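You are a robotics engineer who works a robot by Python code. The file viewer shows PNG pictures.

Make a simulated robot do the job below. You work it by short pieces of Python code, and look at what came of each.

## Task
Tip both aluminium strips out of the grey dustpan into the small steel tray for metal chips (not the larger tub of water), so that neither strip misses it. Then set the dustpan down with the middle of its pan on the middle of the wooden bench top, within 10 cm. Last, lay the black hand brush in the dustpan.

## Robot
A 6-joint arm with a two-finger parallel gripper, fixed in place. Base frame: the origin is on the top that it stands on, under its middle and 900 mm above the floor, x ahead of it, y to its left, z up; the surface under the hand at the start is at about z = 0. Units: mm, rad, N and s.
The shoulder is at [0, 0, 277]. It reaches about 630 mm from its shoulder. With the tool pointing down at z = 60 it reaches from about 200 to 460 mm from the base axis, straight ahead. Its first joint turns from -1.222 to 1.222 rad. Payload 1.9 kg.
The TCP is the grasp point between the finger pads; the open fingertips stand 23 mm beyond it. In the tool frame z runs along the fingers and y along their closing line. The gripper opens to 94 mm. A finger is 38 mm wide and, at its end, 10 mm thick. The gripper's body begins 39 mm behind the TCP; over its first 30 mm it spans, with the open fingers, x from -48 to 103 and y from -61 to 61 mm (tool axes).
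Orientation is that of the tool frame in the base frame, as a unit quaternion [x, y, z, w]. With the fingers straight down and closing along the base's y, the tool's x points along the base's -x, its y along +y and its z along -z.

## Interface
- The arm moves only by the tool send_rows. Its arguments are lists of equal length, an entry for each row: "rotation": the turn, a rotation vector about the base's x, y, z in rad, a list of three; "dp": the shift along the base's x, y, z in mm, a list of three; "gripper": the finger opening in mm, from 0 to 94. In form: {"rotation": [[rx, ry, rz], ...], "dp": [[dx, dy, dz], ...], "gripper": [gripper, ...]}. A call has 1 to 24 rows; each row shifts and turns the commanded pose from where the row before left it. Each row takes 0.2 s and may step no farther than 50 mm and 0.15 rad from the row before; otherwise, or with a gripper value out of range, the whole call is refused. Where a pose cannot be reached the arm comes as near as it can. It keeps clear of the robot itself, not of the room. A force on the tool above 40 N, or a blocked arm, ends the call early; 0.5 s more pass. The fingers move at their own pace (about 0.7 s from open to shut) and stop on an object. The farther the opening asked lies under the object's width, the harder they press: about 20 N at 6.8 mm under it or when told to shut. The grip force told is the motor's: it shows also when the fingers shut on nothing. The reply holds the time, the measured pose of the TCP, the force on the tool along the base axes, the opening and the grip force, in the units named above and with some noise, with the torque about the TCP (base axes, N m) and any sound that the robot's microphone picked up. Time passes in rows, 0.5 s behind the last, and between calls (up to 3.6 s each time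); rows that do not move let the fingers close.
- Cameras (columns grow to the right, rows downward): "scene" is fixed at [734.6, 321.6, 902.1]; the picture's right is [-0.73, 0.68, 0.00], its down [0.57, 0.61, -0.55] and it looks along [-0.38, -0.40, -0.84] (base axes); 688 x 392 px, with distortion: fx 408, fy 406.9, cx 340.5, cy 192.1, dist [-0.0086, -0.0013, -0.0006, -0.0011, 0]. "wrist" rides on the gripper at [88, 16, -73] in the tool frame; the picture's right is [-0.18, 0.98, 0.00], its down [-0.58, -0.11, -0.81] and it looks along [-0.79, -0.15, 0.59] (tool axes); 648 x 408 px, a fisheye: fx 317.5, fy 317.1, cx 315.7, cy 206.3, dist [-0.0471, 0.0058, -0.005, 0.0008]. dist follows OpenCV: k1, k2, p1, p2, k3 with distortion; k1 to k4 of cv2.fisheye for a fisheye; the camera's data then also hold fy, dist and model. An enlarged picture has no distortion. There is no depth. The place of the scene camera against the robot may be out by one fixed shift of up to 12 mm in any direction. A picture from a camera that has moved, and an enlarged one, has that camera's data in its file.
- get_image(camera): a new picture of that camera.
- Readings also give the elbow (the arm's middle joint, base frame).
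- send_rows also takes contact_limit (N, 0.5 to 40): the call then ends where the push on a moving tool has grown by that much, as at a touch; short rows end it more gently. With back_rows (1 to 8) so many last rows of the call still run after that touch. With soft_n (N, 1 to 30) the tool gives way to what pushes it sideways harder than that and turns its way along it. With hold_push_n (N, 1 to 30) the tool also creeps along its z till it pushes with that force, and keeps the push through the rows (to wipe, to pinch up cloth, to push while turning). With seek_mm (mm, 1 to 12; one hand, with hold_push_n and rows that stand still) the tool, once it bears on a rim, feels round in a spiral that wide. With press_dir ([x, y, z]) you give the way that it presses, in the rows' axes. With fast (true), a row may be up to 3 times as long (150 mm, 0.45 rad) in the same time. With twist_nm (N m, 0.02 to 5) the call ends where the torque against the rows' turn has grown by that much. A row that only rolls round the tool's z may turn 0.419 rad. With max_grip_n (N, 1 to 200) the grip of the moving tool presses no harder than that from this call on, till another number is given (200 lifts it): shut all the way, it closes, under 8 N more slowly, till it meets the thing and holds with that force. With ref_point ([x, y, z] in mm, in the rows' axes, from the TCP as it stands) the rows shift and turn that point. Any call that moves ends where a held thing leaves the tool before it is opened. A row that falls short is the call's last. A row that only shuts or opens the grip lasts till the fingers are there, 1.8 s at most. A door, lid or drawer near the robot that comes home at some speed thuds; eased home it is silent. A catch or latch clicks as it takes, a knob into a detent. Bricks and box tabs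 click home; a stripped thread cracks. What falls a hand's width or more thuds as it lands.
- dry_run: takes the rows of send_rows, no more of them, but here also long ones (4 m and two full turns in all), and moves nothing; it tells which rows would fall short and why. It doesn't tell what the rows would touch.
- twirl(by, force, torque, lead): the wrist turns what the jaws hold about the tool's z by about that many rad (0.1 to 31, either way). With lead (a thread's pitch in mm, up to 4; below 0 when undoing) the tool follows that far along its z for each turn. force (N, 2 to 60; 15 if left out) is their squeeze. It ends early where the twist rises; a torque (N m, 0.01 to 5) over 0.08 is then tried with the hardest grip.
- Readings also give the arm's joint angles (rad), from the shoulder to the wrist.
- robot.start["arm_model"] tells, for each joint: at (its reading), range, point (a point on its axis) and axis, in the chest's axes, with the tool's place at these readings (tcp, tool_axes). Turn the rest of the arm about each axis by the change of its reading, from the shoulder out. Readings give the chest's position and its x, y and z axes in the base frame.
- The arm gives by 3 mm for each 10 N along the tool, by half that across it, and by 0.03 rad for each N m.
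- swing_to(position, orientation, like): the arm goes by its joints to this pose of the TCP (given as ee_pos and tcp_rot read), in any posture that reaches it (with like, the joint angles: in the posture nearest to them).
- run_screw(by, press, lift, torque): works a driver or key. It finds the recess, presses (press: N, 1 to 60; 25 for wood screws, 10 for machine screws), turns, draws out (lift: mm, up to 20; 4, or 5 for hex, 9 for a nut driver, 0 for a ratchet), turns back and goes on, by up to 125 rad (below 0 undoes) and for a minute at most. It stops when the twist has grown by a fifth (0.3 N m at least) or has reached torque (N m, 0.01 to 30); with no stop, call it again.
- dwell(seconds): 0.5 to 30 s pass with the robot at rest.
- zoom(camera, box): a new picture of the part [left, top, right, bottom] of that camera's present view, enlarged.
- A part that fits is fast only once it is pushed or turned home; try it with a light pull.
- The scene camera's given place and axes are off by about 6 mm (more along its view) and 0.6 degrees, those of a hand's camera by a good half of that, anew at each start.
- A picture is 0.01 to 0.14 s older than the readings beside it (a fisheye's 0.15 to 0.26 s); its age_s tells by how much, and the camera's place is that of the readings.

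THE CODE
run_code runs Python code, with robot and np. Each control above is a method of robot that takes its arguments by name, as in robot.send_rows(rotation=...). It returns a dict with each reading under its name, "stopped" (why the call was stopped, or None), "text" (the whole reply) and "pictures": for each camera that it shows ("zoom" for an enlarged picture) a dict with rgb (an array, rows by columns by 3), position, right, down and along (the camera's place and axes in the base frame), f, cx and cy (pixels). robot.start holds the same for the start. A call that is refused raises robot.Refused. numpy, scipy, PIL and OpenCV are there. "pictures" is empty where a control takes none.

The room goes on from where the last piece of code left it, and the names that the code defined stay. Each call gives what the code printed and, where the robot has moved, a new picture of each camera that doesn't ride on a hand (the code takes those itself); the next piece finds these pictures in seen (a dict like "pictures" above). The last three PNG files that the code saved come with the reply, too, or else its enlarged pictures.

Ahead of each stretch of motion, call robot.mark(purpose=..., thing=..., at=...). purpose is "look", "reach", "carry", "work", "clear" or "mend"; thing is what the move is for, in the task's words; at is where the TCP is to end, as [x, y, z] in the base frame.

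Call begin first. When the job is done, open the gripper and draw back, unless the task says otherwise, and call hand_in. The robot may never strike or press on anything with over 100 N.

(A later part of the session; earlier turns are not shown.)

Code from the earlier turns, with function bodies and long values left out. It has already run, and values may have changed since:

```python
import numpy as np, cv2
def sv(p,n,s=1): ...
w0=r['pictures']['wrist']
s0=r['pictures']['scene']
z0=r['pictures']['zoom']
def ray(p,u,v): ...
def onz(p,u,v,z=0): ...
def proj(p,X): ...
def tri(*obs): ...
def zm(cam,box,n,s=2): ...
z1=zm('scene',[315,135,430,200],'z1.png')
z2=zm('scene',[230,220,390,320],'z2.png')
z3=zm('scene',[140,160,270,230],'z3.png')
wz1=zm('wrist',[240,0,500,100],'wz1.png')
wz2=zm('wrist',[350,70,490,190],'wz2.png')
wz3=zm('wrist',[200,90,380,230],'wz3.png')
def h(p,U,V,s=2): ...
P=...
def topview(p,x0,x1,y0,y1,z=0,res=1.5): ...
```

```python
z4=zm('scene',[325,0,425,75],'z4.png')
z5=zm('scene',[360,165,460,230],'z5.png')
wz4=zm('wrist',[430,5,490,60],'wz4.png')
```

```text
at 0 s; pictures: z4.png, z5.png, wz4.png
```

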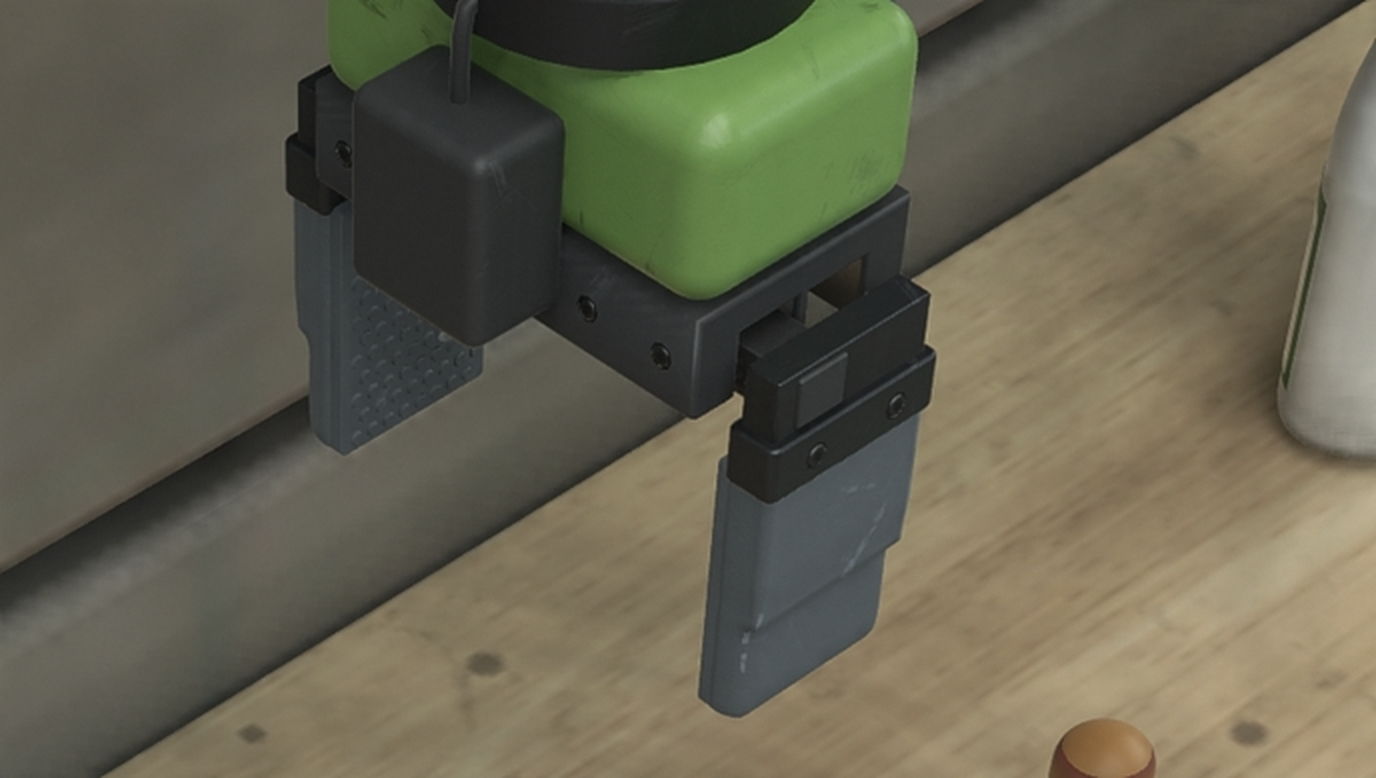

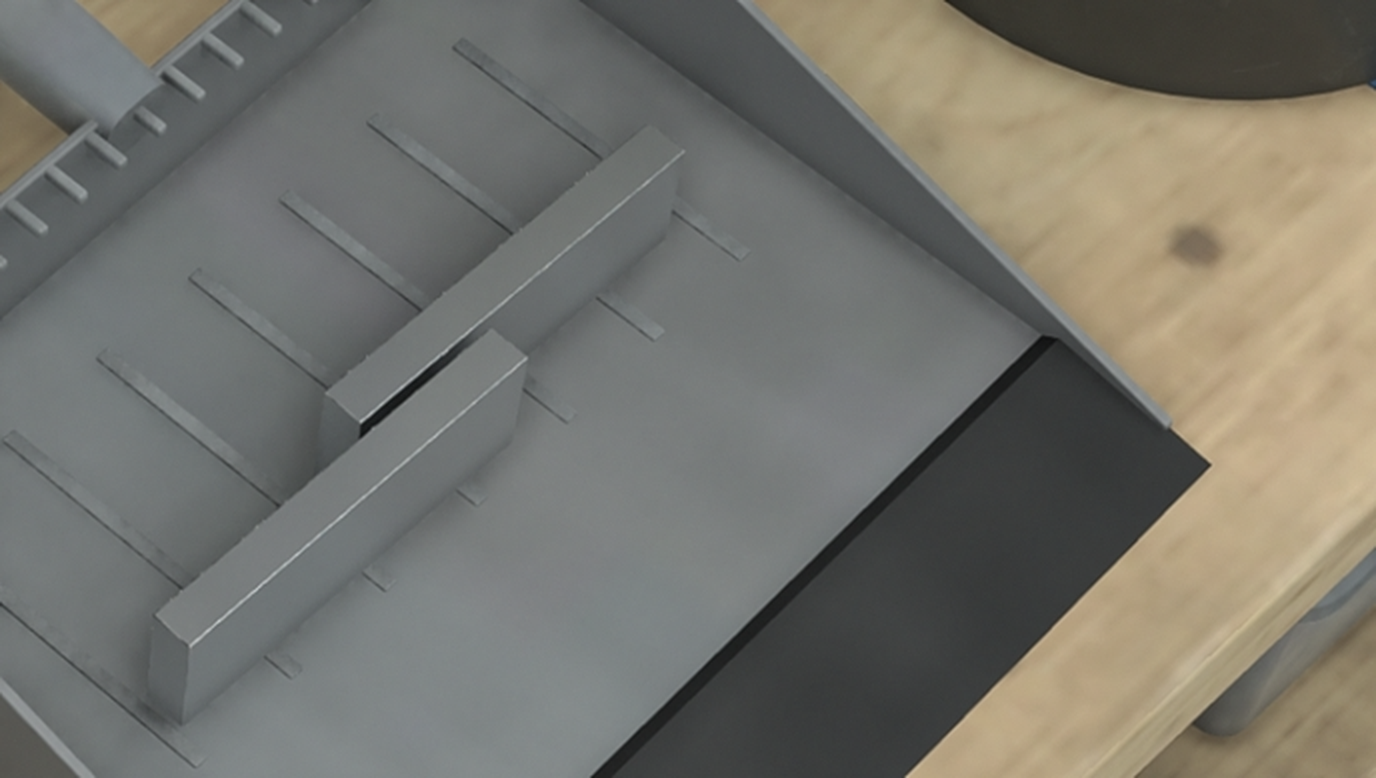

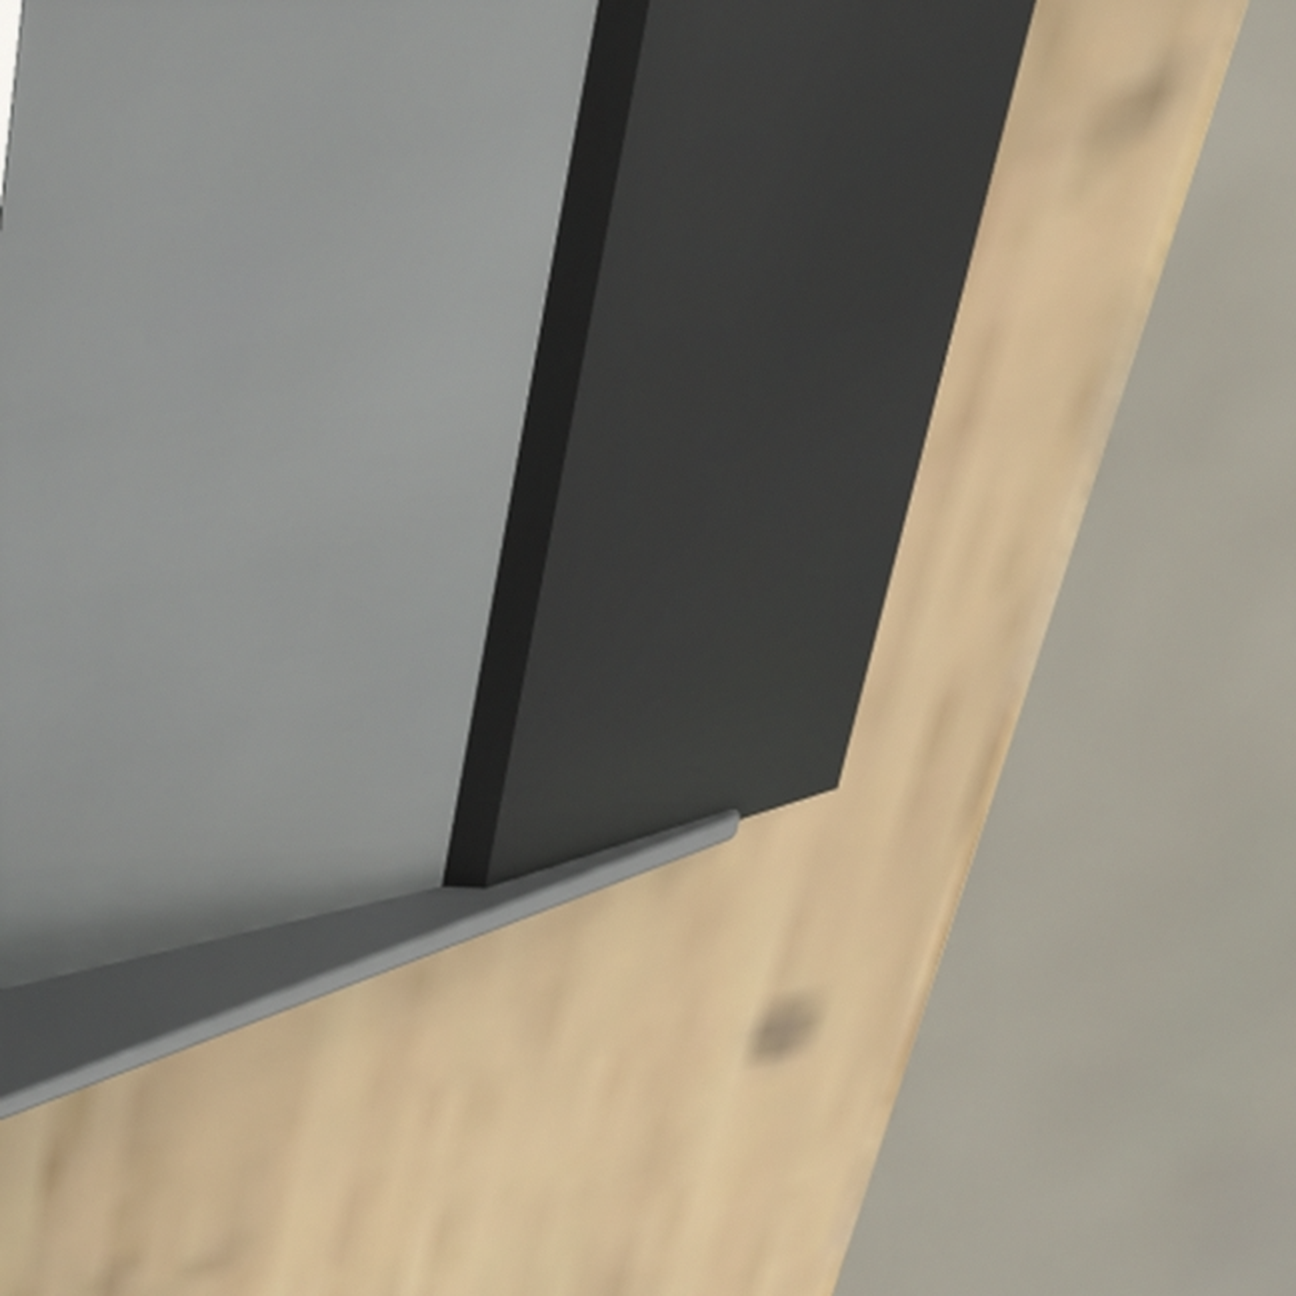

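```python
from scipy.spatial.transform import Rotation as Rot
from scipy.optimize import least_squares
print('band w',onz(*h(wz4,444,885),3),onz(*h(wz4,487,887),3),onz(*h(wz4,838,787),0))
print('band s',onz(*h(z5,1042,335),3),onz(*h(z5,1058,339),3),onz(*h(z5,592,776),3),onz(*h(z5,614,776),3),onz(*h(z5,1211,465),0))
def adj(p,q):
    p=dict(p);R=Rot.from_rotvec(q[3:]).as_matrix()
    p['position']=np.array(p['position'])+q[:3]
    for k in('right','down','along'):p[k]=R@np.array(p[k])
    return p
P['lip+x']=[h(z2,1333,351),h(wz4,838,787)]
P['knot1']=[h(z2,1274,415),h(wz4,786,1030)]
flat=[k for k in P if k.startswith('knot')]+['lip+x']
def res(q):
    r=[]
    for k,(a,b) in P.items():
        A=(adj(a[0],q[:6]),)+a[1:];B=(adj(b[0],q[6:]),)+b[1:]
        if k in flat: r+=list((onz(*A)-onz(*B))[:2]/1.0)
        else:
            o1,d1=ray(*A);o2,d2=ray(*B);n=np.cross(d1,d2);r.append((o1-o2)@n/np.linalg.norm(n)/1.2)
    # fingertip inner corners of the -y finger
    for (U,V),X in [((345,455),[251+19,-127.2-47,392.5]),((483,374),[251-19,-127.2-47,392.5])]:
        a=h(z4,U,V);r+=list((onz(adj(a[0],q[:6]),a[1],a[2],X[2])-X)[:2]/2.5)
    r+=list(q[:3]/5)+list(q[3:6]/.007)+list(q[6:9]/2.5)+list(q[9:]/.005)
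    return r
S=least_squares(res,np.zeros(12),x_scale=[1,1,1,.001,.001,.001]*2);qs,qw=S.x[:6],S.x[6:]
print(qs,qw,np.array(S.fun))
def hs(p,U,V,s=2): return h(adj(p,qs),U,V,s)
def hw(p,U,V,s=2): return h(adj(p,qw),U,V,s)
for k,(a,b) in P.items(): print(k,*tri((adj(a[0],qs),)+a[1:],(adj(b[0],qw),)+b[1:]))
# tray rim height: match outer edge lines
for z in (50,65,80,100):
    print(z,'scene',[onz(*hs(z2,*u),z)[:2].round() for u in [(620,77),(880,133),(440,165),(335,455)]],'wrist',[onz(*hw(wz2,*u),z)[:2].round() for u in [(230,660),(600,405),(185,835),(405,1038)]])
```

```text
band w [385.552  85.514   3.   ] [386.735  90.69    3.   ] [384.366 130.467   0.   ]
band s [141.109  71.722   3.   ] [139.359  74.814   3.   ] [295.494  77.532   3.   ] [292.15   80.673   3.   ] [138.767 117.675   0.   ]
[ 1.751  4.616 -0.622 -0.001 -0.002  0.006] [-2.654 -1.991  0.743  0.    -0.003 -0.006] [ 0.477 -0.062 -0.59   0.075 -0.314 -0.227  0.001 -0.104 -0.125  0.204
  0.225  0.207 -0.44  -0.089  0.267 -0.354  0.915 -0.958  0.192 -1.586
  1.596 -0.486 -1.39  -0.469  0.223  0.13   0.13   0.756  0.205  0.35
  0.923 -0.124 -0.146 -0.321  0.819 -1.061 -0.797  0.297  0.044 -0.647
 -1.132]
hole [ 278.596 -202.204   58.746] [0.3, 0.3]
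backtop+x [393.329 -85.541  47.664] [0.0, 0.0]
lip+x [385.049 128.058   0.368] [0.2, 0.2]
knot1 [413.085 130.227   0.342] [0.0, 0.0]
knot2 [ 488.701 -288.987    0.033] [0.0, 0.0]
knot3 [ 677.978 -321.999    0.029] [0.1, 0.1]
knot4 [ 640.54  -239.532   -0.256] [0.1, 0.1]
knot5 [ 753.649 -409.17     0.372] [0.0, 0.0]
knot6 [ 674.006 -190.134   -0.059] [0.2, 0.2]
knot7 [863.951 -77.201  -0.128] [0.6, 0.6]
bhole [ 523.143 -224.907   73.95 ] [0.1, 0.1]
bhandleroot [ 608.68  -326.666   64.905] [1.0, 1.0]
hroot [273.549 -86.71   46.188] [1.0, 1.0]
midtooth [273.696 -79.102  46.778] [0.3, 0.3]
stripA+x [291.198  -6.466  37.708] [0.8, 0.8]
stripB-x [254.08    6.092  36.317] [0.3, 0.3]
stripB+x [356.105   6.927  36.896] [0.1, 0.1]
50 scene [array([498., -70.]), array([453.,  -2.]), array([556., -84.]), array([634., -32.])] wrist [array([515., -67.]), array([463.,  12.]), array([568., -79.]), array([656., -21.])]
65 scene [array([502., -63.]), array([458.,   4.]), array([559., -76.]), array([636., -26.])] wrist [array([503., -68.]), array([453.,   8.]), array([554., -80.]), array([639., -24.])]
80 scene [array([506., -56.]), array([463.,  10.]), array([563., -69.]), array([638., -19.])] wrist [array([491., -70.]), array([443.,   4.]), array([540., -81.]), array([622., -27.])]
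100 scene [array([512., -46.]), array([469.,  17.]), array([567., -60.]), array([640., -11.])] wrist [array([475., -72.]), array([429.,  -2.]), array([522., -83.]), array([600., -31.])]
at 0 s; pictures: none, as the robot has not moved
```

```python
AM=robot.start['arm_model']; CH=np.array([0,0,277.2]); JI=[0,1,3,4,5,6]
q_at=np.array(AM['at'])[JI]; JP=np.array(AM['point'])[JI]; JA=np.array(AM['axis'])[JI]; JA/=np.linalg.norm(JA,axis=1)[:,None]; JR=np.array(AM['range'])[JI]
def fk(q):
    R=np.eye(3);t=np.zeros(3)
    for i in range(6):
        Ri=Rot.from_rotvec(JA[i]*(q[i]-q_at[i])).as_matrix()
        t=t+R@(JP[i]-Ri@JP[i]);R=R@Ri
    return R@np.array(AM['tcp'])+t+CH,R@np.array(AM['tool_axes']).T
def ik(p,R,q0):
    def f(q):
        a,b=fk(q);return np.r_[(a-p),200*Rot.from_matrix(b@R.T).as_rotvec()]
    s=least_squares(f,np.clip(q0,JR[:,0]+1e-4,JR[:,1]-1e-4),bounds=(JR[:,0],JR[:,1]));return s.x,np.linalg.norm(s.fun)
def RX(d):return Rot.from_euler('x',d,degrees=True).as_matrix()
def RY(d):return Rot.from_euler('y',d,degrees=True).as_matrix()
def RZ(d):return Rot.from_euler('z',d,degrees=True).as_matrix()
RD=np.diag([-1.,1,-1])
# pan geometry
cA=onz(*hs(z1,933,151),47.7); cB=np.array([393.3,-85.5,47.7]); lA=onz(*hs(z5,1211,465),0.4); lB=np.array([385,128.1,.4])
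print(cA,cB,lA,lB,np.degrees(np.arctan2(*(cB-cA)[1::-1])),np.degrees(np.arctan2(*(lB-lA)[1::-1])))
im=topview(adj(z2,qs),430,680,-110,140,z=64,res=.33); sv(im,'tray.png')
def wr(p,R): return np.linalg.norm(p-167*R[:,2]-CH)
# handle grasp: best wrist distance for each tilt
for th in (35,45,55,65,75):
    best=[]
    for yaw in range(-90,60,5):
        Rp=RZ(yaw)@RX(-th); e=np.array([552,15,78])-RZ(yaw)@[0,25,0]
        best.append((round(wr(e+Rp@[-68,-245,50],Rp@RX(30)@RZ(90)@RD)),yaw))
    print('handle',th,min(best))
for beta in (12,20,26):
    q=q_at.copy();print('beta',beta)
    G=RY(-beta)@RD; g=np.array([-40,-213,37.])
    keys=[(np.array([251,-127,415.]),RD),(np.array([245,-112,330.]),RZ(2)@G),(np.array([233,-88,37.]),RZ(2)@G),(np.array([260,-120,120.]),G),(np.array([370,-200,200.]),RY(28)@G)]
    for th in (0,35,70): keys.append((np.array([484,-5,80])+RX(-th)@g,RX(-th)@G))
    keys.append((np.array([210,-283,37.]),G))
    for (a,A),(b,B) in zip(keys,keys[1:]):
        m=9
        for s in np.linspace(0,1,9)[1:]:
            q,e=ik(a+(b-a)*s,Rot.from_rotvec(s*Rot.from_matrix(B@A.T).as_rotvec()).as_matrix()@A,q);m=min(m,abs(q[4]))
        print(b,q,round(e,1),round(m,2),round(wr(b,B)))
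```

```text
[154.532 -94.909  47.7  ] [393.3 -85.5  47.7] [145.139 118.455   0.4  ] [385.  128.1   0.4] 2.256584751536766 2.3026255790257575
handle 35 (387, -70)
handle 45 (448, -60)
handle 55 (500, -45)
handle 65 (516, 5)
handle 75 (479, 50)
beta 12
[ 245. -112.  330.] [ 0.494  0.056  1.83  -0.233  1.267 -0.928] 0.0 1.27 322
[233. -88.  37.] [ 0.45   0.942  2.252  2.395  0.248 -3.002] 18.3 0.13 231
[ 260. -120.  120.] [ 0.489  0.637  2.208  0.685  0.17  -1.245] 0.0 0.11 255
[ 370. -200.  200.] [ 0.448  1.296  0.214 -1.021  2.379 -1.366] 5.1 0.36 469
[ 444. -218.  117.] [ 0.489  1.47   0.214 -0.338  1.511 -0.951] 0.8 1.51 464
[ 444.    -158.257  232.48 ] [ 0.155  1.342  0.035 -1.142  1.854 -0.827] 28.5 1.66 424
[444.    -43.082 292.809] [-0.26   1.39   0.035 -1.981  2.148 -0.795] 23.9 1.89 430
[ 210. -283.   37.] [ 1.021  1.76   0.035 -0.406  1.864 -1.665] 92.2 1.86 342
beta 20
[ 245. -112.  330.] [ 0.545 -0.01   1.94  -0.058  1.089 -0.989] 0.0 1.09 304
[233. -88.  37.] [ 0.511  0.942  2.27   2.268  0.381 -3.002] 32.8 0.22 214
[ 260. -120.  120.] [ 0.534  0.633  2.31   2.048  0.236 -2.683] 0.0 0.24 236
[ 370. -200.  200.] [ 0.47   1.071  0.689 -0.636  1.822 -1.035] 0.0 0.2 450
[ 444. -218.  117.] [ 0.513  1.232  0.788 -0.027  0.966 -0.901] 0.0 0.97 444
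[ 444.    -158.257  232.48 ] [ 0.175  0.811  1.261 -1.01   0.846  0.008] 0.0 0.72 402
[444.    -43.082 292.809] [-0.263  0.869  1.216 -1.797  1.577  0.124] 0.0 0.91 407
[ 210. -283.   37.] [ 1.076  1.07   1.767 -1.874 -0.385  1.04 ] 0.0 0.19 332
beta 26
[ 245. -112.  330.] [ 0.588 -0.054  2.022  0.097  0.967 -1.075] 0.0 0.97 290
[233. -88.  37.] [ 0.557  0.946  2.273  2.174  0.471 -3.002] 44.3 0.29 205
[ 260. -120.  120.] [ 0.574  0.642  2.367  2.243  0.399 -3.002] 2.6 0.4 222
[ 370. -200.  200.] [ 0.489  0.962  0.914 -0.47   1.543 -0.937] 0.0 0.24 435
[ 444. -218.  117.] [ 0.531  1.168  0.973  0.19   0.741 -0.991] 0.0 0.74 430
[ 444.    -158.257  232.48 ] [ 0.192  0.762  1.393 -1.086  0.649  0.191] 0.0 0.49 386
[444.    -43.082 292.809] [-0.258  0.805  1.365 -1.84   1.444  0.282] 0.0 0.72 389
[ 210. -283.   37.] [ 1.121  1.083  1.8   -1.566 -0.473  0.739] 0.0 0.01 327
at 0 s; pictures: tray.png
```

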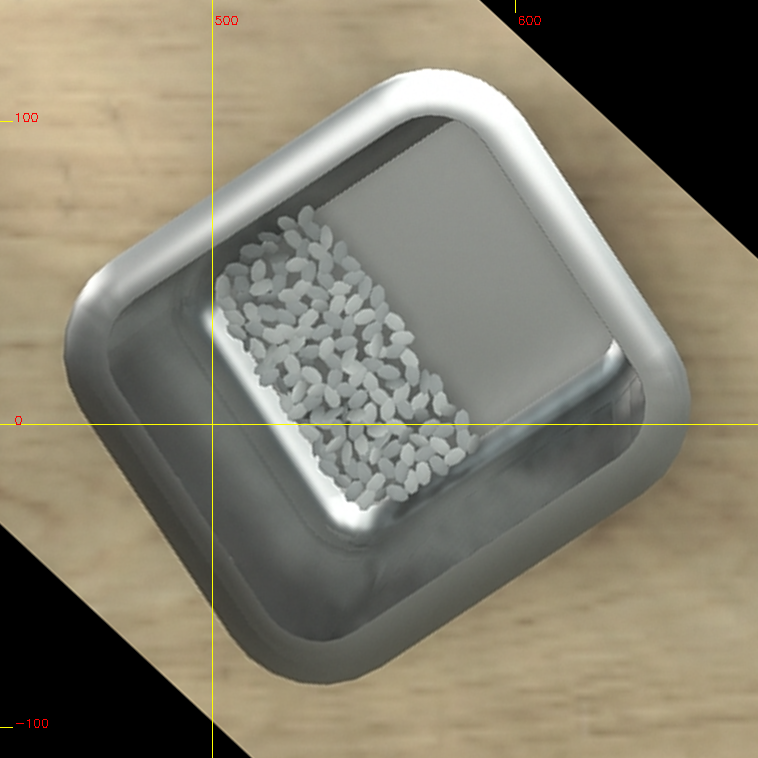

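```python
r=robot.get_image(camera='wrist'); print(r.keys(), r['text'])
print([robot.get_image(camera='wrist')['pictures']['wrist']['position'] for _ in range(3)])
def rv(A,B): return Rot.from_matrix(B@A.T).as_rotvec()
def slerp(A,B,s): return Rot.from_rotvec(s*rv(A,B)).as_matrix()@A
def ease(n): 
    t=np.arange(1,n+1)/n; return 0.5-0.5*np.cos(np.pi*t)
cur=[np.array([250,-127,415.2]),RD.copy()]
def rows(path,c=None):
    p,R=c or cur; dp=[];ro=[];g=[]
    for a,A,gg in path:
        dp.append((a-p).tolist());ro.append(rv(R,A).tolist());g.append(float(gg));p,R=a,A
    return dict(rotation=ro,dp=dp,gripper=g)
def go(path,**k):
    global last,qn
    last=robot.send_rows(**rows(path),**k); print(last['text'])
    qn=np.array(last['joint angles'])[JI]
    if last['stopped']: cur[:]=[np.array(last['ee_pos']),Rot.from_quat(last['tcp_rot']).as_matrix()]
    else:
        cur[:]=[np.array(path[-1][0]),path[-1][1]]
        print('err',np.array(last['ee_pos'])-cur[0],rv(cur[1],Rot.from_quat(last['tcp_rot']).as_matrix()))
    return last
def chk(path,q,show=True):
    for a,A,g in path:
        q,e=ik(a,A,q)
        if show: print(a.round(),A[:,2].round(2),q.round(2),round(e,1),round(wr(a,A)))
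    return q
PY=2.28; BW=np.array([273.9,-89.2,0])   # middle of back wall, on the bench
beta=21; G=RY(-beta)@RD
Rg=RZ(PY)@G; pg=BW+RZ(PY)@[-40,2,37]
qg,e=ik(pg,Rg,[.5,.94,2.27,-.7,-.4,-.1]);print(qg,e)
ppre=pg+[-6,0,62]
qpre,e=ik(ppre,Rg,qg);print(qpre,e)
R1=Rot.from_rotvec(np.radians(23)*(RZ(-18)@[0,-1,0])).as_matrix()@RD
q1,e=ik(np.array([250,-120,300.]),R1,[.5,0,2,-.3,1,-.9]);print(q1,e)
for s in np.linspace(0,1,9):
    p,R=fk(q1+(qpre-q1)*s);print(p,R[:,2],(q1+(qpre-q1)*s))
path1=[(cur[0]+(np.array([250,-120,300.])-cur[0])*s,slerp(RD,R1,s),94-24*s) for s in ease(7)]
chk(path1,q_at); print(robot.dry_run(**rows(path1))['text'])
```

```text
dict_keys(['stopped', 'text', 'taken', 'pictures']) taken
[array([ 162.3, -110.2,  488.3]), array([ 162.3, -110.2,  488.3]), array([ 162.3, -110.2,  488.3])]
[ 0.483  1.01   2.423 -0.116 -0.737 -0.053] 2.53006508352597e-13
[ 0.497  0.7    2.529 -0.31  -0.514  0.026] 6.20431279084425e-12
[ 0.488  0.005  2.094 -0.083  0.755 -0.76 ] 2.693969371022281e-13
[ 250. -120.  300.] [ 0.372 -0.121 -0.921] [ 0.488  0.005  2.094 -0.083  0.755 -0.76 ]
[ 252.972 -130.963  270.405] [ 0.343 -0.16  -0.926] [ 0.489  0.092  2.149 -0.112  0.596 -0.662]
[ 254.222 -137.827  241.536] [ 0.324 -0.185 -0.928] [ 0.491  0.179  2.203 -0.14   0.437 -0.563]
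[ 253.899 -140.405  213.548] [ 0.315 -0.195 -0.929] [ 0.492  0.266  2.257 -0.168  0.279 -0.465]
[ 252.027 -138.582  186.669] [ 0.314 -0.188 -0.93 ] [ 0.493  0.353  2.312 -0.197  0.12  -0.367]
[ 248.548 -132.332  161.241] [ 0.321 -0.164 -0.933] [ 0.494  0.439  2.366 -0.225 -0.038 -0.269]
[ 243.379 -121.755  137.74 ] [ 0.332 -0.122 -0.935] [ 0.495  0.526  2.421 -0.254 -0.197 -0.17 ]
[ 236.467 -107.101  116.765] [ 0.345 -0.062 -0.937] [ 0.496  0.613  2.475 -0.282 -0.356 -0.072]
[227.852 -88.793  99.   ] [ 0.358  0.014 -0.934] [ 0.497  0.7    2.529 -0.31  -0.514  0.026]
[ 250. -127.  409.] [ 0.02 -0.01 -1.  ] [ 0.47  0.22  1.21 -0.71  2.09 -1.18] 0.0 408
[ 250. -126.  394.] [ 0.07 -0.02 -1.  ] [ 0.47  0.16  1.37 -0.58  1.86 -1.07] 0.0 389
[ 250. -124.  370.] [ 0.15 -0.05 -0.99] [ 0.48  0.1   1.57 -0.44  1.57 -0.94] 0.0 362
[ 250. -123.  345.] [ 0.23 -0.08 -0.97] [ 0.48  0.05  1.78 -0.31  1.27 -0.85] 0.0 331
[ 250. -121.  322.] [ 0.3  -0.1  -0.95] [ 0.48  0.02  1.95 -0.2   1.   -0.79] 0.0 303
[ 250. -120.  306.] [ 0.35 -0.12 -0.93] [ 0.49  0.01  2.06 -0.12  0.82 -0.76] 0.0 283
[ 250. -120.  300.] [ 0.37 -0.12 -0.92] [ 0.49  0.01  2.09 -0.08  0.75 -0.76] 0.0 276
every row is in reach
at 0 s; pictures: scene
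```

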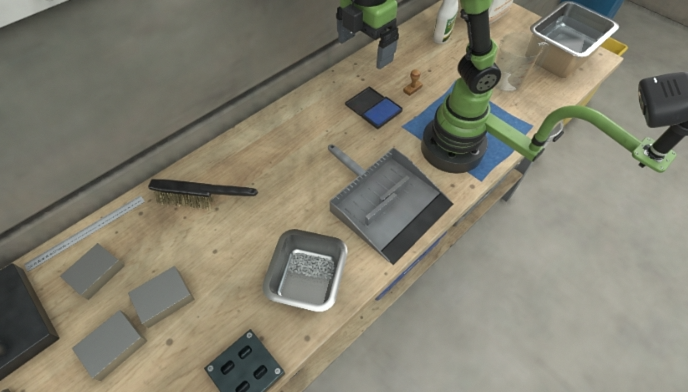

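```python
beta=19; G=RY(-beta)@RD; g=np.array([-40,2,37.])
Rg=RZ(PY)@G; pg=BW+RZ(PY)@g
qg,e=ik(pg,Rg,qg);ppre=pg+[0,0,60];qpre,e=ik(ppre,Rg,qg);print(qg,qpre)
def panang(R):
    Rp=R@G.T
    return np.degrees([np.arctan2(-Rp[0,1],Rp[1,1]),np.arcsin(Rp[2,1]),-np.arcsin(Rp[2,0])])
def plan_carry(q0,pA,RA,N=14):
    qA,e=ik(pA,RA,[.45,.8,1.2,-.6,1.5,-1.]);p0=fk(q0)[0]
    Q0=np.array([q0+(qA-q0)*s for s in np.linspace(0,1,N+1)])
    def f(x):
        Q=np.vstack([q0,x.reshape(-1,6),qA]);r=[];Ps=[];As=[]
        for i,q in enumerate(Q):
            p,R=fk(q);a=panang(R);s=i/N;Ps.append(p);As.append(a)
            low=(p+R@G.T@(np.array([120,212,0])-g))[2]
            r+=[(a[1]-2.5*min(1,3*s))*1.0,(a[0]-PY*(1-s))*.05,max(0,20+65*min(1,1.5*s)-low)*.3]
        r+=list((np.diff(Q,2,axis=0)*60).ravel())+list((np.diff(Ps,2,axis=0)*.5).ravel())+list((np.diff(Ps,1,axis=0)*.1).ravel())+list((np.diff(As,2,axis=0)*1.5).ravel())
        return r
    x=least_squares(f,Q0[1:-1].ravel(),max_nfev=25).x
    return np.vstack([q0,x.reshape(-1,6),qA])
ql,e=ik(pg+[0,0,22],Rg,qg)
pA=np.array([335,-160,190.]);RA=RX(2.5)@RY(27)@G
Q=plan_carry(ql,pA,RA)
for q in Q:
    p,R=fk(q);print(p.round(),panang(R).round(1),q.round(2),(p+R@G.T@(np.array([120,212,0])-g)).round())
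def pour(th,e=np.array([552,-5,80.]),yaw=0,roll=0,ex=np.array([68,212.5,0])):
    Rp=RZ(yaw)@RX(-th)@RY(roll); return e+Rp@(g-ex),Rp@G
pp=[(*pour(t),0) for t in (8,20,35,50,65,78)]
chk(pp,Q[-1])
test=[path1[3],path1[-1]]+[(*fk(q1+(qpre-q1)*s),50) for s in np.linspace(0,1,7)[1:]]+[(pg,Rg,50)]+[(*fk(q),0) for q in Q[::2]]+pp
print(len(test),robot.dry_run(**rows(test))['text'])
```

```text
[ 0.469  0.997  2.405 -0.127 -0.663 -0.063] [ 0.469  0.703  2.48  -0.349 -0.426  0.052]
[234. -89.  59.] [2.3 0.  0. ] [ 0.47  0.89  2.44 -0.18 -0.59 -0.04] [385. 127.  22.]
[244. -89.  69.] [-3.6 -0.3  1.5] [ 0.41  0.84  2.4  -0.14 -0.46  0.02] [416. 110.  27.]
[254. -89.  79.] [-9.2 -0.3  2.7] [ 0.37  0.79  2.36 -0.1  -0.33  0.06] [444.  93.  33.]
[264. -89.  89.] [-14.2  -0.2   4. ] [ 0.34  0.75  2.3  -0.07 -0.2   0.08] [468.  76.  41.]
[274. -90. 100.] [-18.2   0.1   5.3] [ 0.32  0.71  2.24 -0.04 -0.06  0.06] [488.  61.  49.]
[283. -92. 110.] [-20.9   0.6   6.9] [ 0.31  0.69  2.17 -0.02  0.08  0.03] [503.  50.  57.]
[292. -96. 121.] [-22.3   1.2   8.6] [ 0.32  0.67  2.09 -0.01  0.23 -0.03] [513.  42.  65.]
[ 300. -100.  131.] [-22.3   1.8  10.6] [ 0.34  0.66  2.01 -0.02  0.37 -0.11] [519.  39.  71.]
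[ 307. -107.  140.] [-21.1   2.2  12.7] [ 0.35  0.67  1.92 -0.05  0.52 -0.19] [521.  38.  77.]
[ 313. -114.  150.] [-18.9   2.5  14.9] [ 0.37  0.68  1.82 -0.09  0.67 -0.28] [519.  40.  82.]
[ 319. -122.  158.] [-15.9   2.6  17.3] [ 0.39  0.69  1.72 -0.14  0.82 -0.38] [514.  44.  85.]
[ 323. -131.  167.] [-12.4   2.6  19.7] [ 0.41  0.72  1.61 -0.2   0.98 -0.49] [504.  48.  87.]
[ 328. -141.  175.] [-8.4  2.6 22.2] [ 0.42  0.75  1.49 -0.27  1.13 -0.6 ] [492.  51.  89.]
[ 332. -150.  182.] [-4.2  2.5 24.6] [ 0.43  0.79  1.37 -0.35  1.28 -0.72] [477.  54.  91.]
[ 335. -160.  190.] [-0.   2.5 27. ] [ 0.44  0.83  1.25 -0.43  1.43 -0.84] [461.  54.  94.]
[ 444. -208.  146.] [ 0.33 -0.13 -0.94] [ 0.45  1.1   0.94 -0.19  0.86 -0.72] 0.0 433
[ 444. -190.  187.] [ 0.33 -0.32 -0.89] [ 0.34  0.94  1.12 -0.53  0.78 -0.38] 0.0 417
[ 444. -156.  231.] [ 0.33 -0.54 -0.77] [ 0.17  0.82  1.24 -1.01  0.88 -0.01] 0.0 404
[ 444. -112.  265.] [ 0.33 -0.72 -0.61] [-0.02  0.79  1.28 -1.39  1.14  0.16] 0.0 400
[444. -60. 286.] [ 0.33 -0.86 -0.4 ] [-0.21  0.85  1.23 -1.7   1.48  0.14] 0.0 405
[444. -13. 294.] [ 0.33 -0.92 -0.2 ] [-0.35  0.97  1.11 -1.95  1.79  0.01] 0.0 418
23 every row is in reach
at 0 s; pictures: scene
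```

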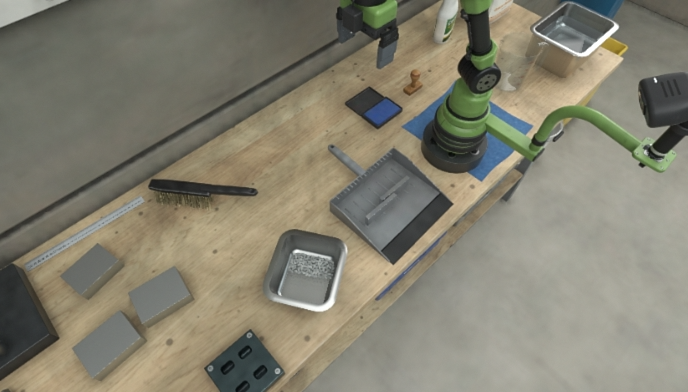

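```python
robot.mark(purpose='reach',thing='grey dustpan',at=pg.tolist())
go(path1)
w1=robot.get_image(camera='wrist')['pictures']['wrist']; sv(w1,'w1.png',2)
print(proj(w1,[[1250,-500,0],[1250,145,0],[1650,-500,0],[1650,145,0]]))
w1z=zm('wrist',[220,110,460,260],'w1z.png')
```

```text
time: 2.0
ee_pos: [249.2, -120.7, 300.2]
tcp_rot: [0.001, 0.98, -0.061, 0.191]
force: [-0.6, -0.4, -0.4]
torque: [0.02, 0.01, 0.01]
opening: 70.8
grasp_force: 0.1
joint angles: [0.494, 0.0, 0.0, 2.101, -0.075, 0.749, -0.766]
elbow: [19.8, -11.9, 536.1]
joints allow a turn about the tool's z of: [3.665, -2.269]
chest position: [-0.7, 0.8, 277.2]
chest axes: [[1.0, 0.0, 0.0], [0.0, 1.0, 0.0], [0.0, 0.0, 1.0]]
err [-0.8 -0.7  0.2] [ 0.002 -0.003 -0.002]
[[273.428 189.095]
 [444.434 188.699]
 [298.866 211.627]
 [428.637 212.249]]
at 2 s; pictures: scene, w1.png, w1z.png
```

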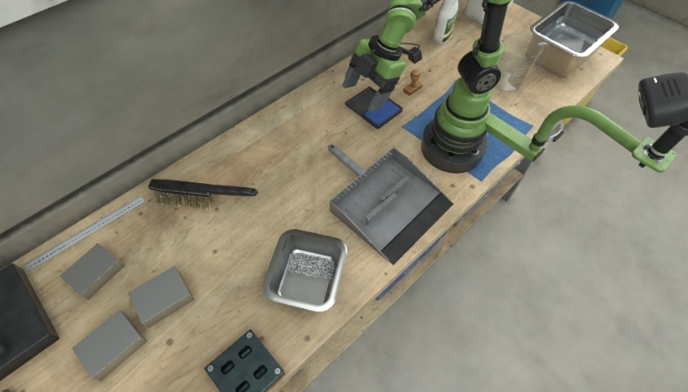

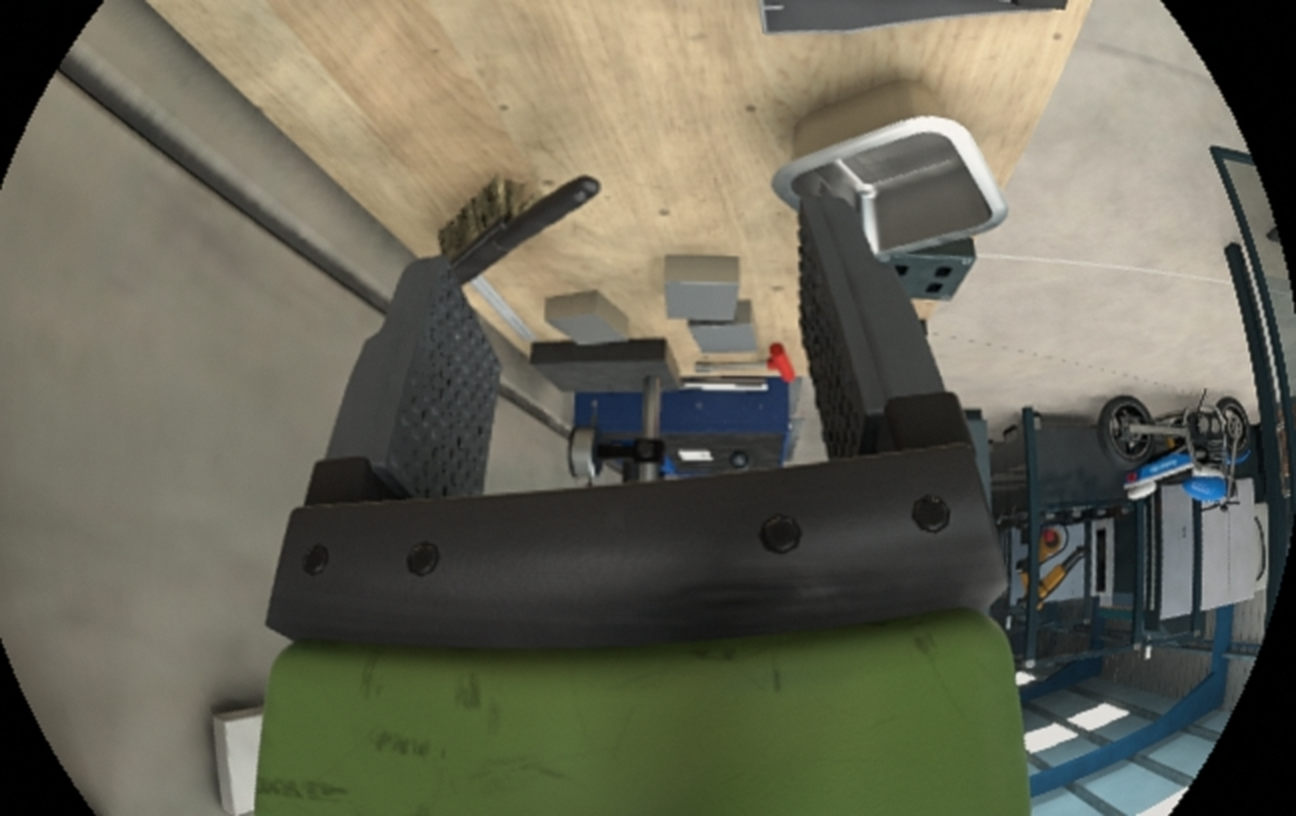

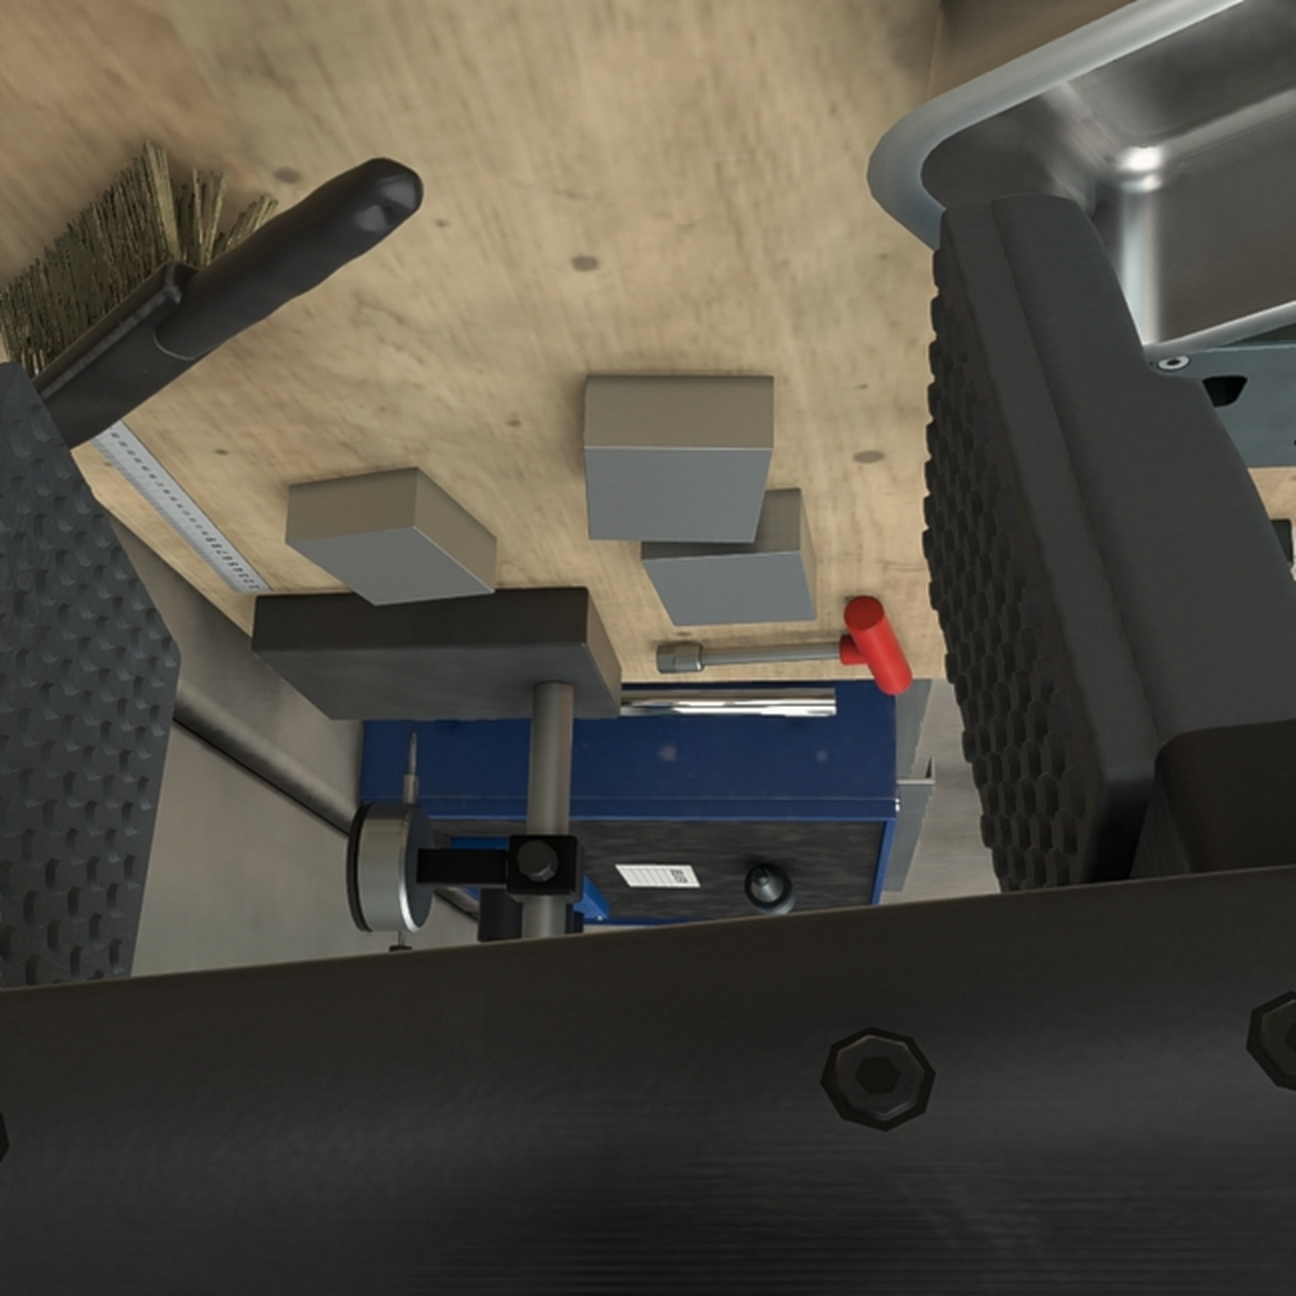

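```python
C0=np.stack([w0['right'],w0['down'],w0['along']],1)
def adjw(p):
    C=np.stack([p['right'],p['down'],p['along']],1);M=C@np.linalg.inv(C0)
    return adj(p,np.r_[M@qw[:3],M@qw[3:]])
def hw(p,U,V,s=2): return h(adjw(p),U,V,s)
for u in [(640,682),(800,680),(930,679),(584,263),(868,457),(286,175)]: print(u,onz(*hw(w1z,*u)))
print('bench near corner',onz(*hs(s0,1247,117)),onz(*hs(s0,1030,6)),onz(*hs(s0,600,171)),onz(*hs(s0,760,571)))
print(tri(hs(z3,1180,338),hw(wz3,688,568),hw(w1z,376,214)))
z6=zm('scene',[330,40,450,125],'z6.png')
p=np.array(last['ee_pos']);R=Rot.from_quat(last['tcp_rot']).as_matrix()
def overlay(pic,pts,n,s=2,lines=()):
    im=cv2.resize(pic['rgb'],None,fx=s,fy=s,interpolation=cv2.INTER_CUBIC)
    for u in (proj(pic,pts)+.5)*s-.5: cv2.circle(im,tuple(int(round(x)) for x in u),3,(255,0,0),-1)
    for L in lines: cv2.polylines(im,[((proj(pic,L)+.5)*s-.5).round().astype(np.int32)],False,(255,255,0),1)
    sv(im,n)
overlay(adj(z6,qs),[p+R@[a,b,23] for a in(-19,19) for b in(-35.4,35.4)],'z6.png')
```

```text
(640, 682) [1259.15  -235.569    0.   ]
(800, 680) [1258.842 -116.669    0.   ]
(930, 679) [1260.203  -23.604    0.   ]
(584, 263) [ 679.251 -191.135    0.   ]
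(868, 457) [871.241 -77.541   0.   ]
(286, 175) [ 608.106 -289.562    0.   ]
bench near corner [-737.251  146.481    0.   ] [-742.85  -290.512    0.   ] [ 151.728 -497.813    0.   ] [443.923 140.827   0.   ]
(array([ 523.126, -225.204,   74.666]), [0.6, 0.7, 1.2])
at 2 s; pictures: z6.png
```

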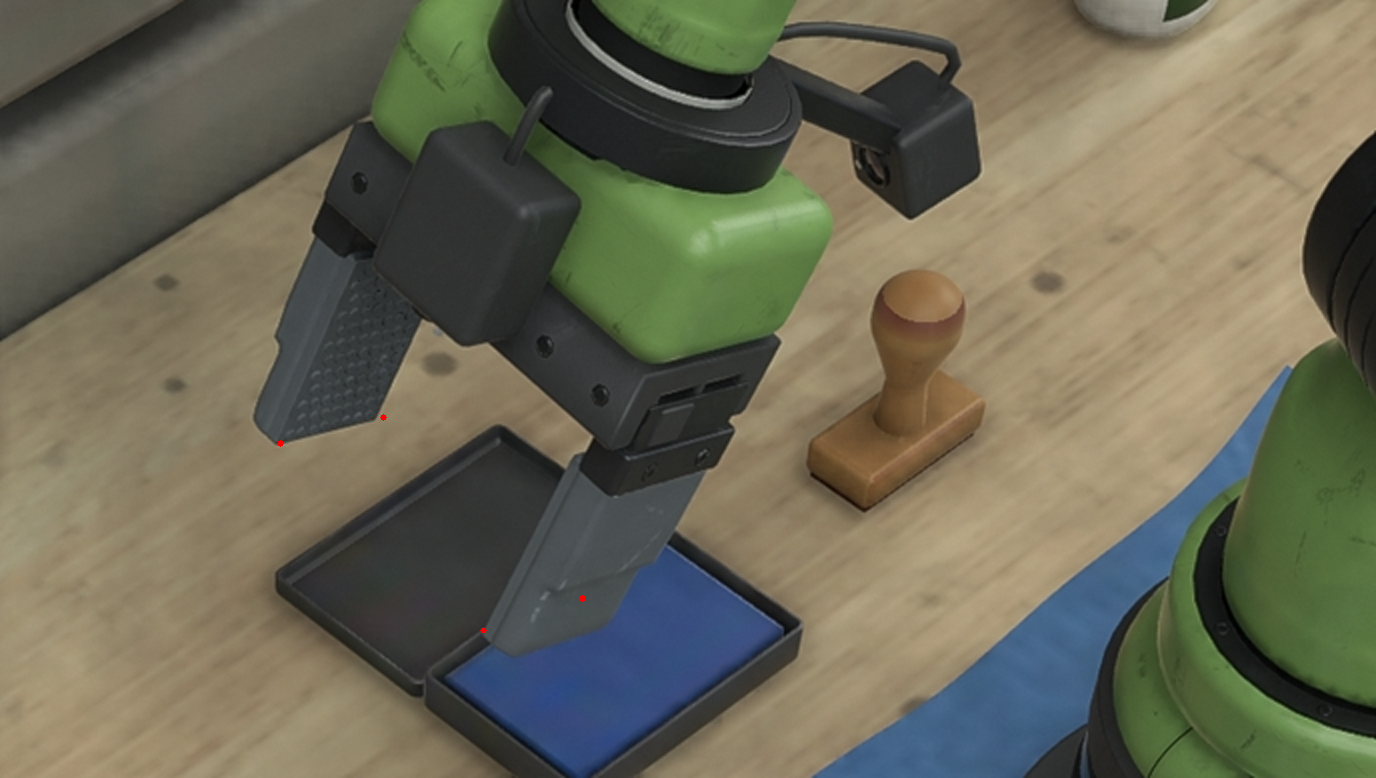

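```python
path2=[(*fk(q1+(qpre-q1)*s),70-26*s) for s in ease(10)]
chk(path2,q1)
go(path2)
z7=zm('scene',[315,110,455,215],'z7.png')
p=np.array(last['ee_pos']);R=Rot.from_quat(last['tcp_rot']).as_matrix()
overlay(adj(z7,qs),[p+R@[a,b,23] for a in(-19,19) for b in(-22,22)],'z7.png')
w2=robot.get_image(camera='wrist')['pictures']['wrist']; 
overlay(adjw(w2),[cB,[273.7,-79.1,46.8],[278.6,-202.2,58.7]],'w2.png',lines=[np.linspace(cA+(cB-cA)*.3,cB,10)])
```

```text
[ 251. -122.  294.] [ 0.36 -0.13 -0.92] [ 0.49  0.02  2.1  -0.09  0.73 -0.74] 0.0 275
[ 253. -128.  278.] [ 0.35 -0.15 -0.93] [ 0.49  0.07  2.13 -0.11  0.64 -0.68] 0.0 270
[ 255. -135.  253.] [ 0.32 -0.17 -0.93] [ 0.48  0.15  2.17 -0.14  0.51 -0.59] 0.0 262
[ 256. -139.  222.] [ 0.31 -0.19 -0.93] [ 0.48  0.25  2.23 -0.18  0.35 -0.48] 0.0 252
[ 255. -137.  188.] [ 0.3  -0.18 -0.94] [ 0.48  0.35  2.29 -0.22  0.16 -0.35] 0.0 240
[ 252. -129.  157.] [ 0.31 -0.15 -0.94] [ 0.48  0.46  2.35 -0.26 -0.02 -0.23] 0.0 229
[ 246. -116.  130.] [ 0.31 -0.1  -0.94] [ 0.47  0.56  2.4  -0.29 -0.18 -0.12] 0.0 218
[ 240. -103.  112.] [ 0.32 -0.05 -0.95] [ 0.47  0.64  2.44 -0.32 -0.31 -0.03] 0.0 210
[236. -93. 101.] [ 0.32 -0.   -0.95] [ 0.47  0.69  2.47 -0.34 -0.4   0.03] 0.0 204
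[234. -89.  97.] [ 0.33  0.01 -0.95] [ 0.47  0.7   2.48 -0.35 -0.43  0.05] 0.0 202
time: 4.6
ee_pos: [232.4, -88.6, 97.1]
tcp_rot: [-0.02, 0.986, 0.004, 0.165]
force: [-0.1, 1.4, 0.1]
torque: [0.01, -0.02, 0.0]
opening: 43.5
grasp_force: 0.1
joint angles: [0.475, 0.705, 0.0, 2.482, -0.356, -0.429, 0.052]
elbow: [163.7, -82.9, 454.3]
joints allow a turn about the tool's z of: [2.967, -2.967]
chest position: [-0.7, 0.8, 277.2]
chest axes: [[1.0, 0.0, 0.0], [0.0, 1.0, 0.0], [0.0, 0.0, 1.0]]
err [-1.452  0.193  0.1  ] [0.001 0.    0.001]
at 5 s; pictures: scene, z7.png, w2.png
```

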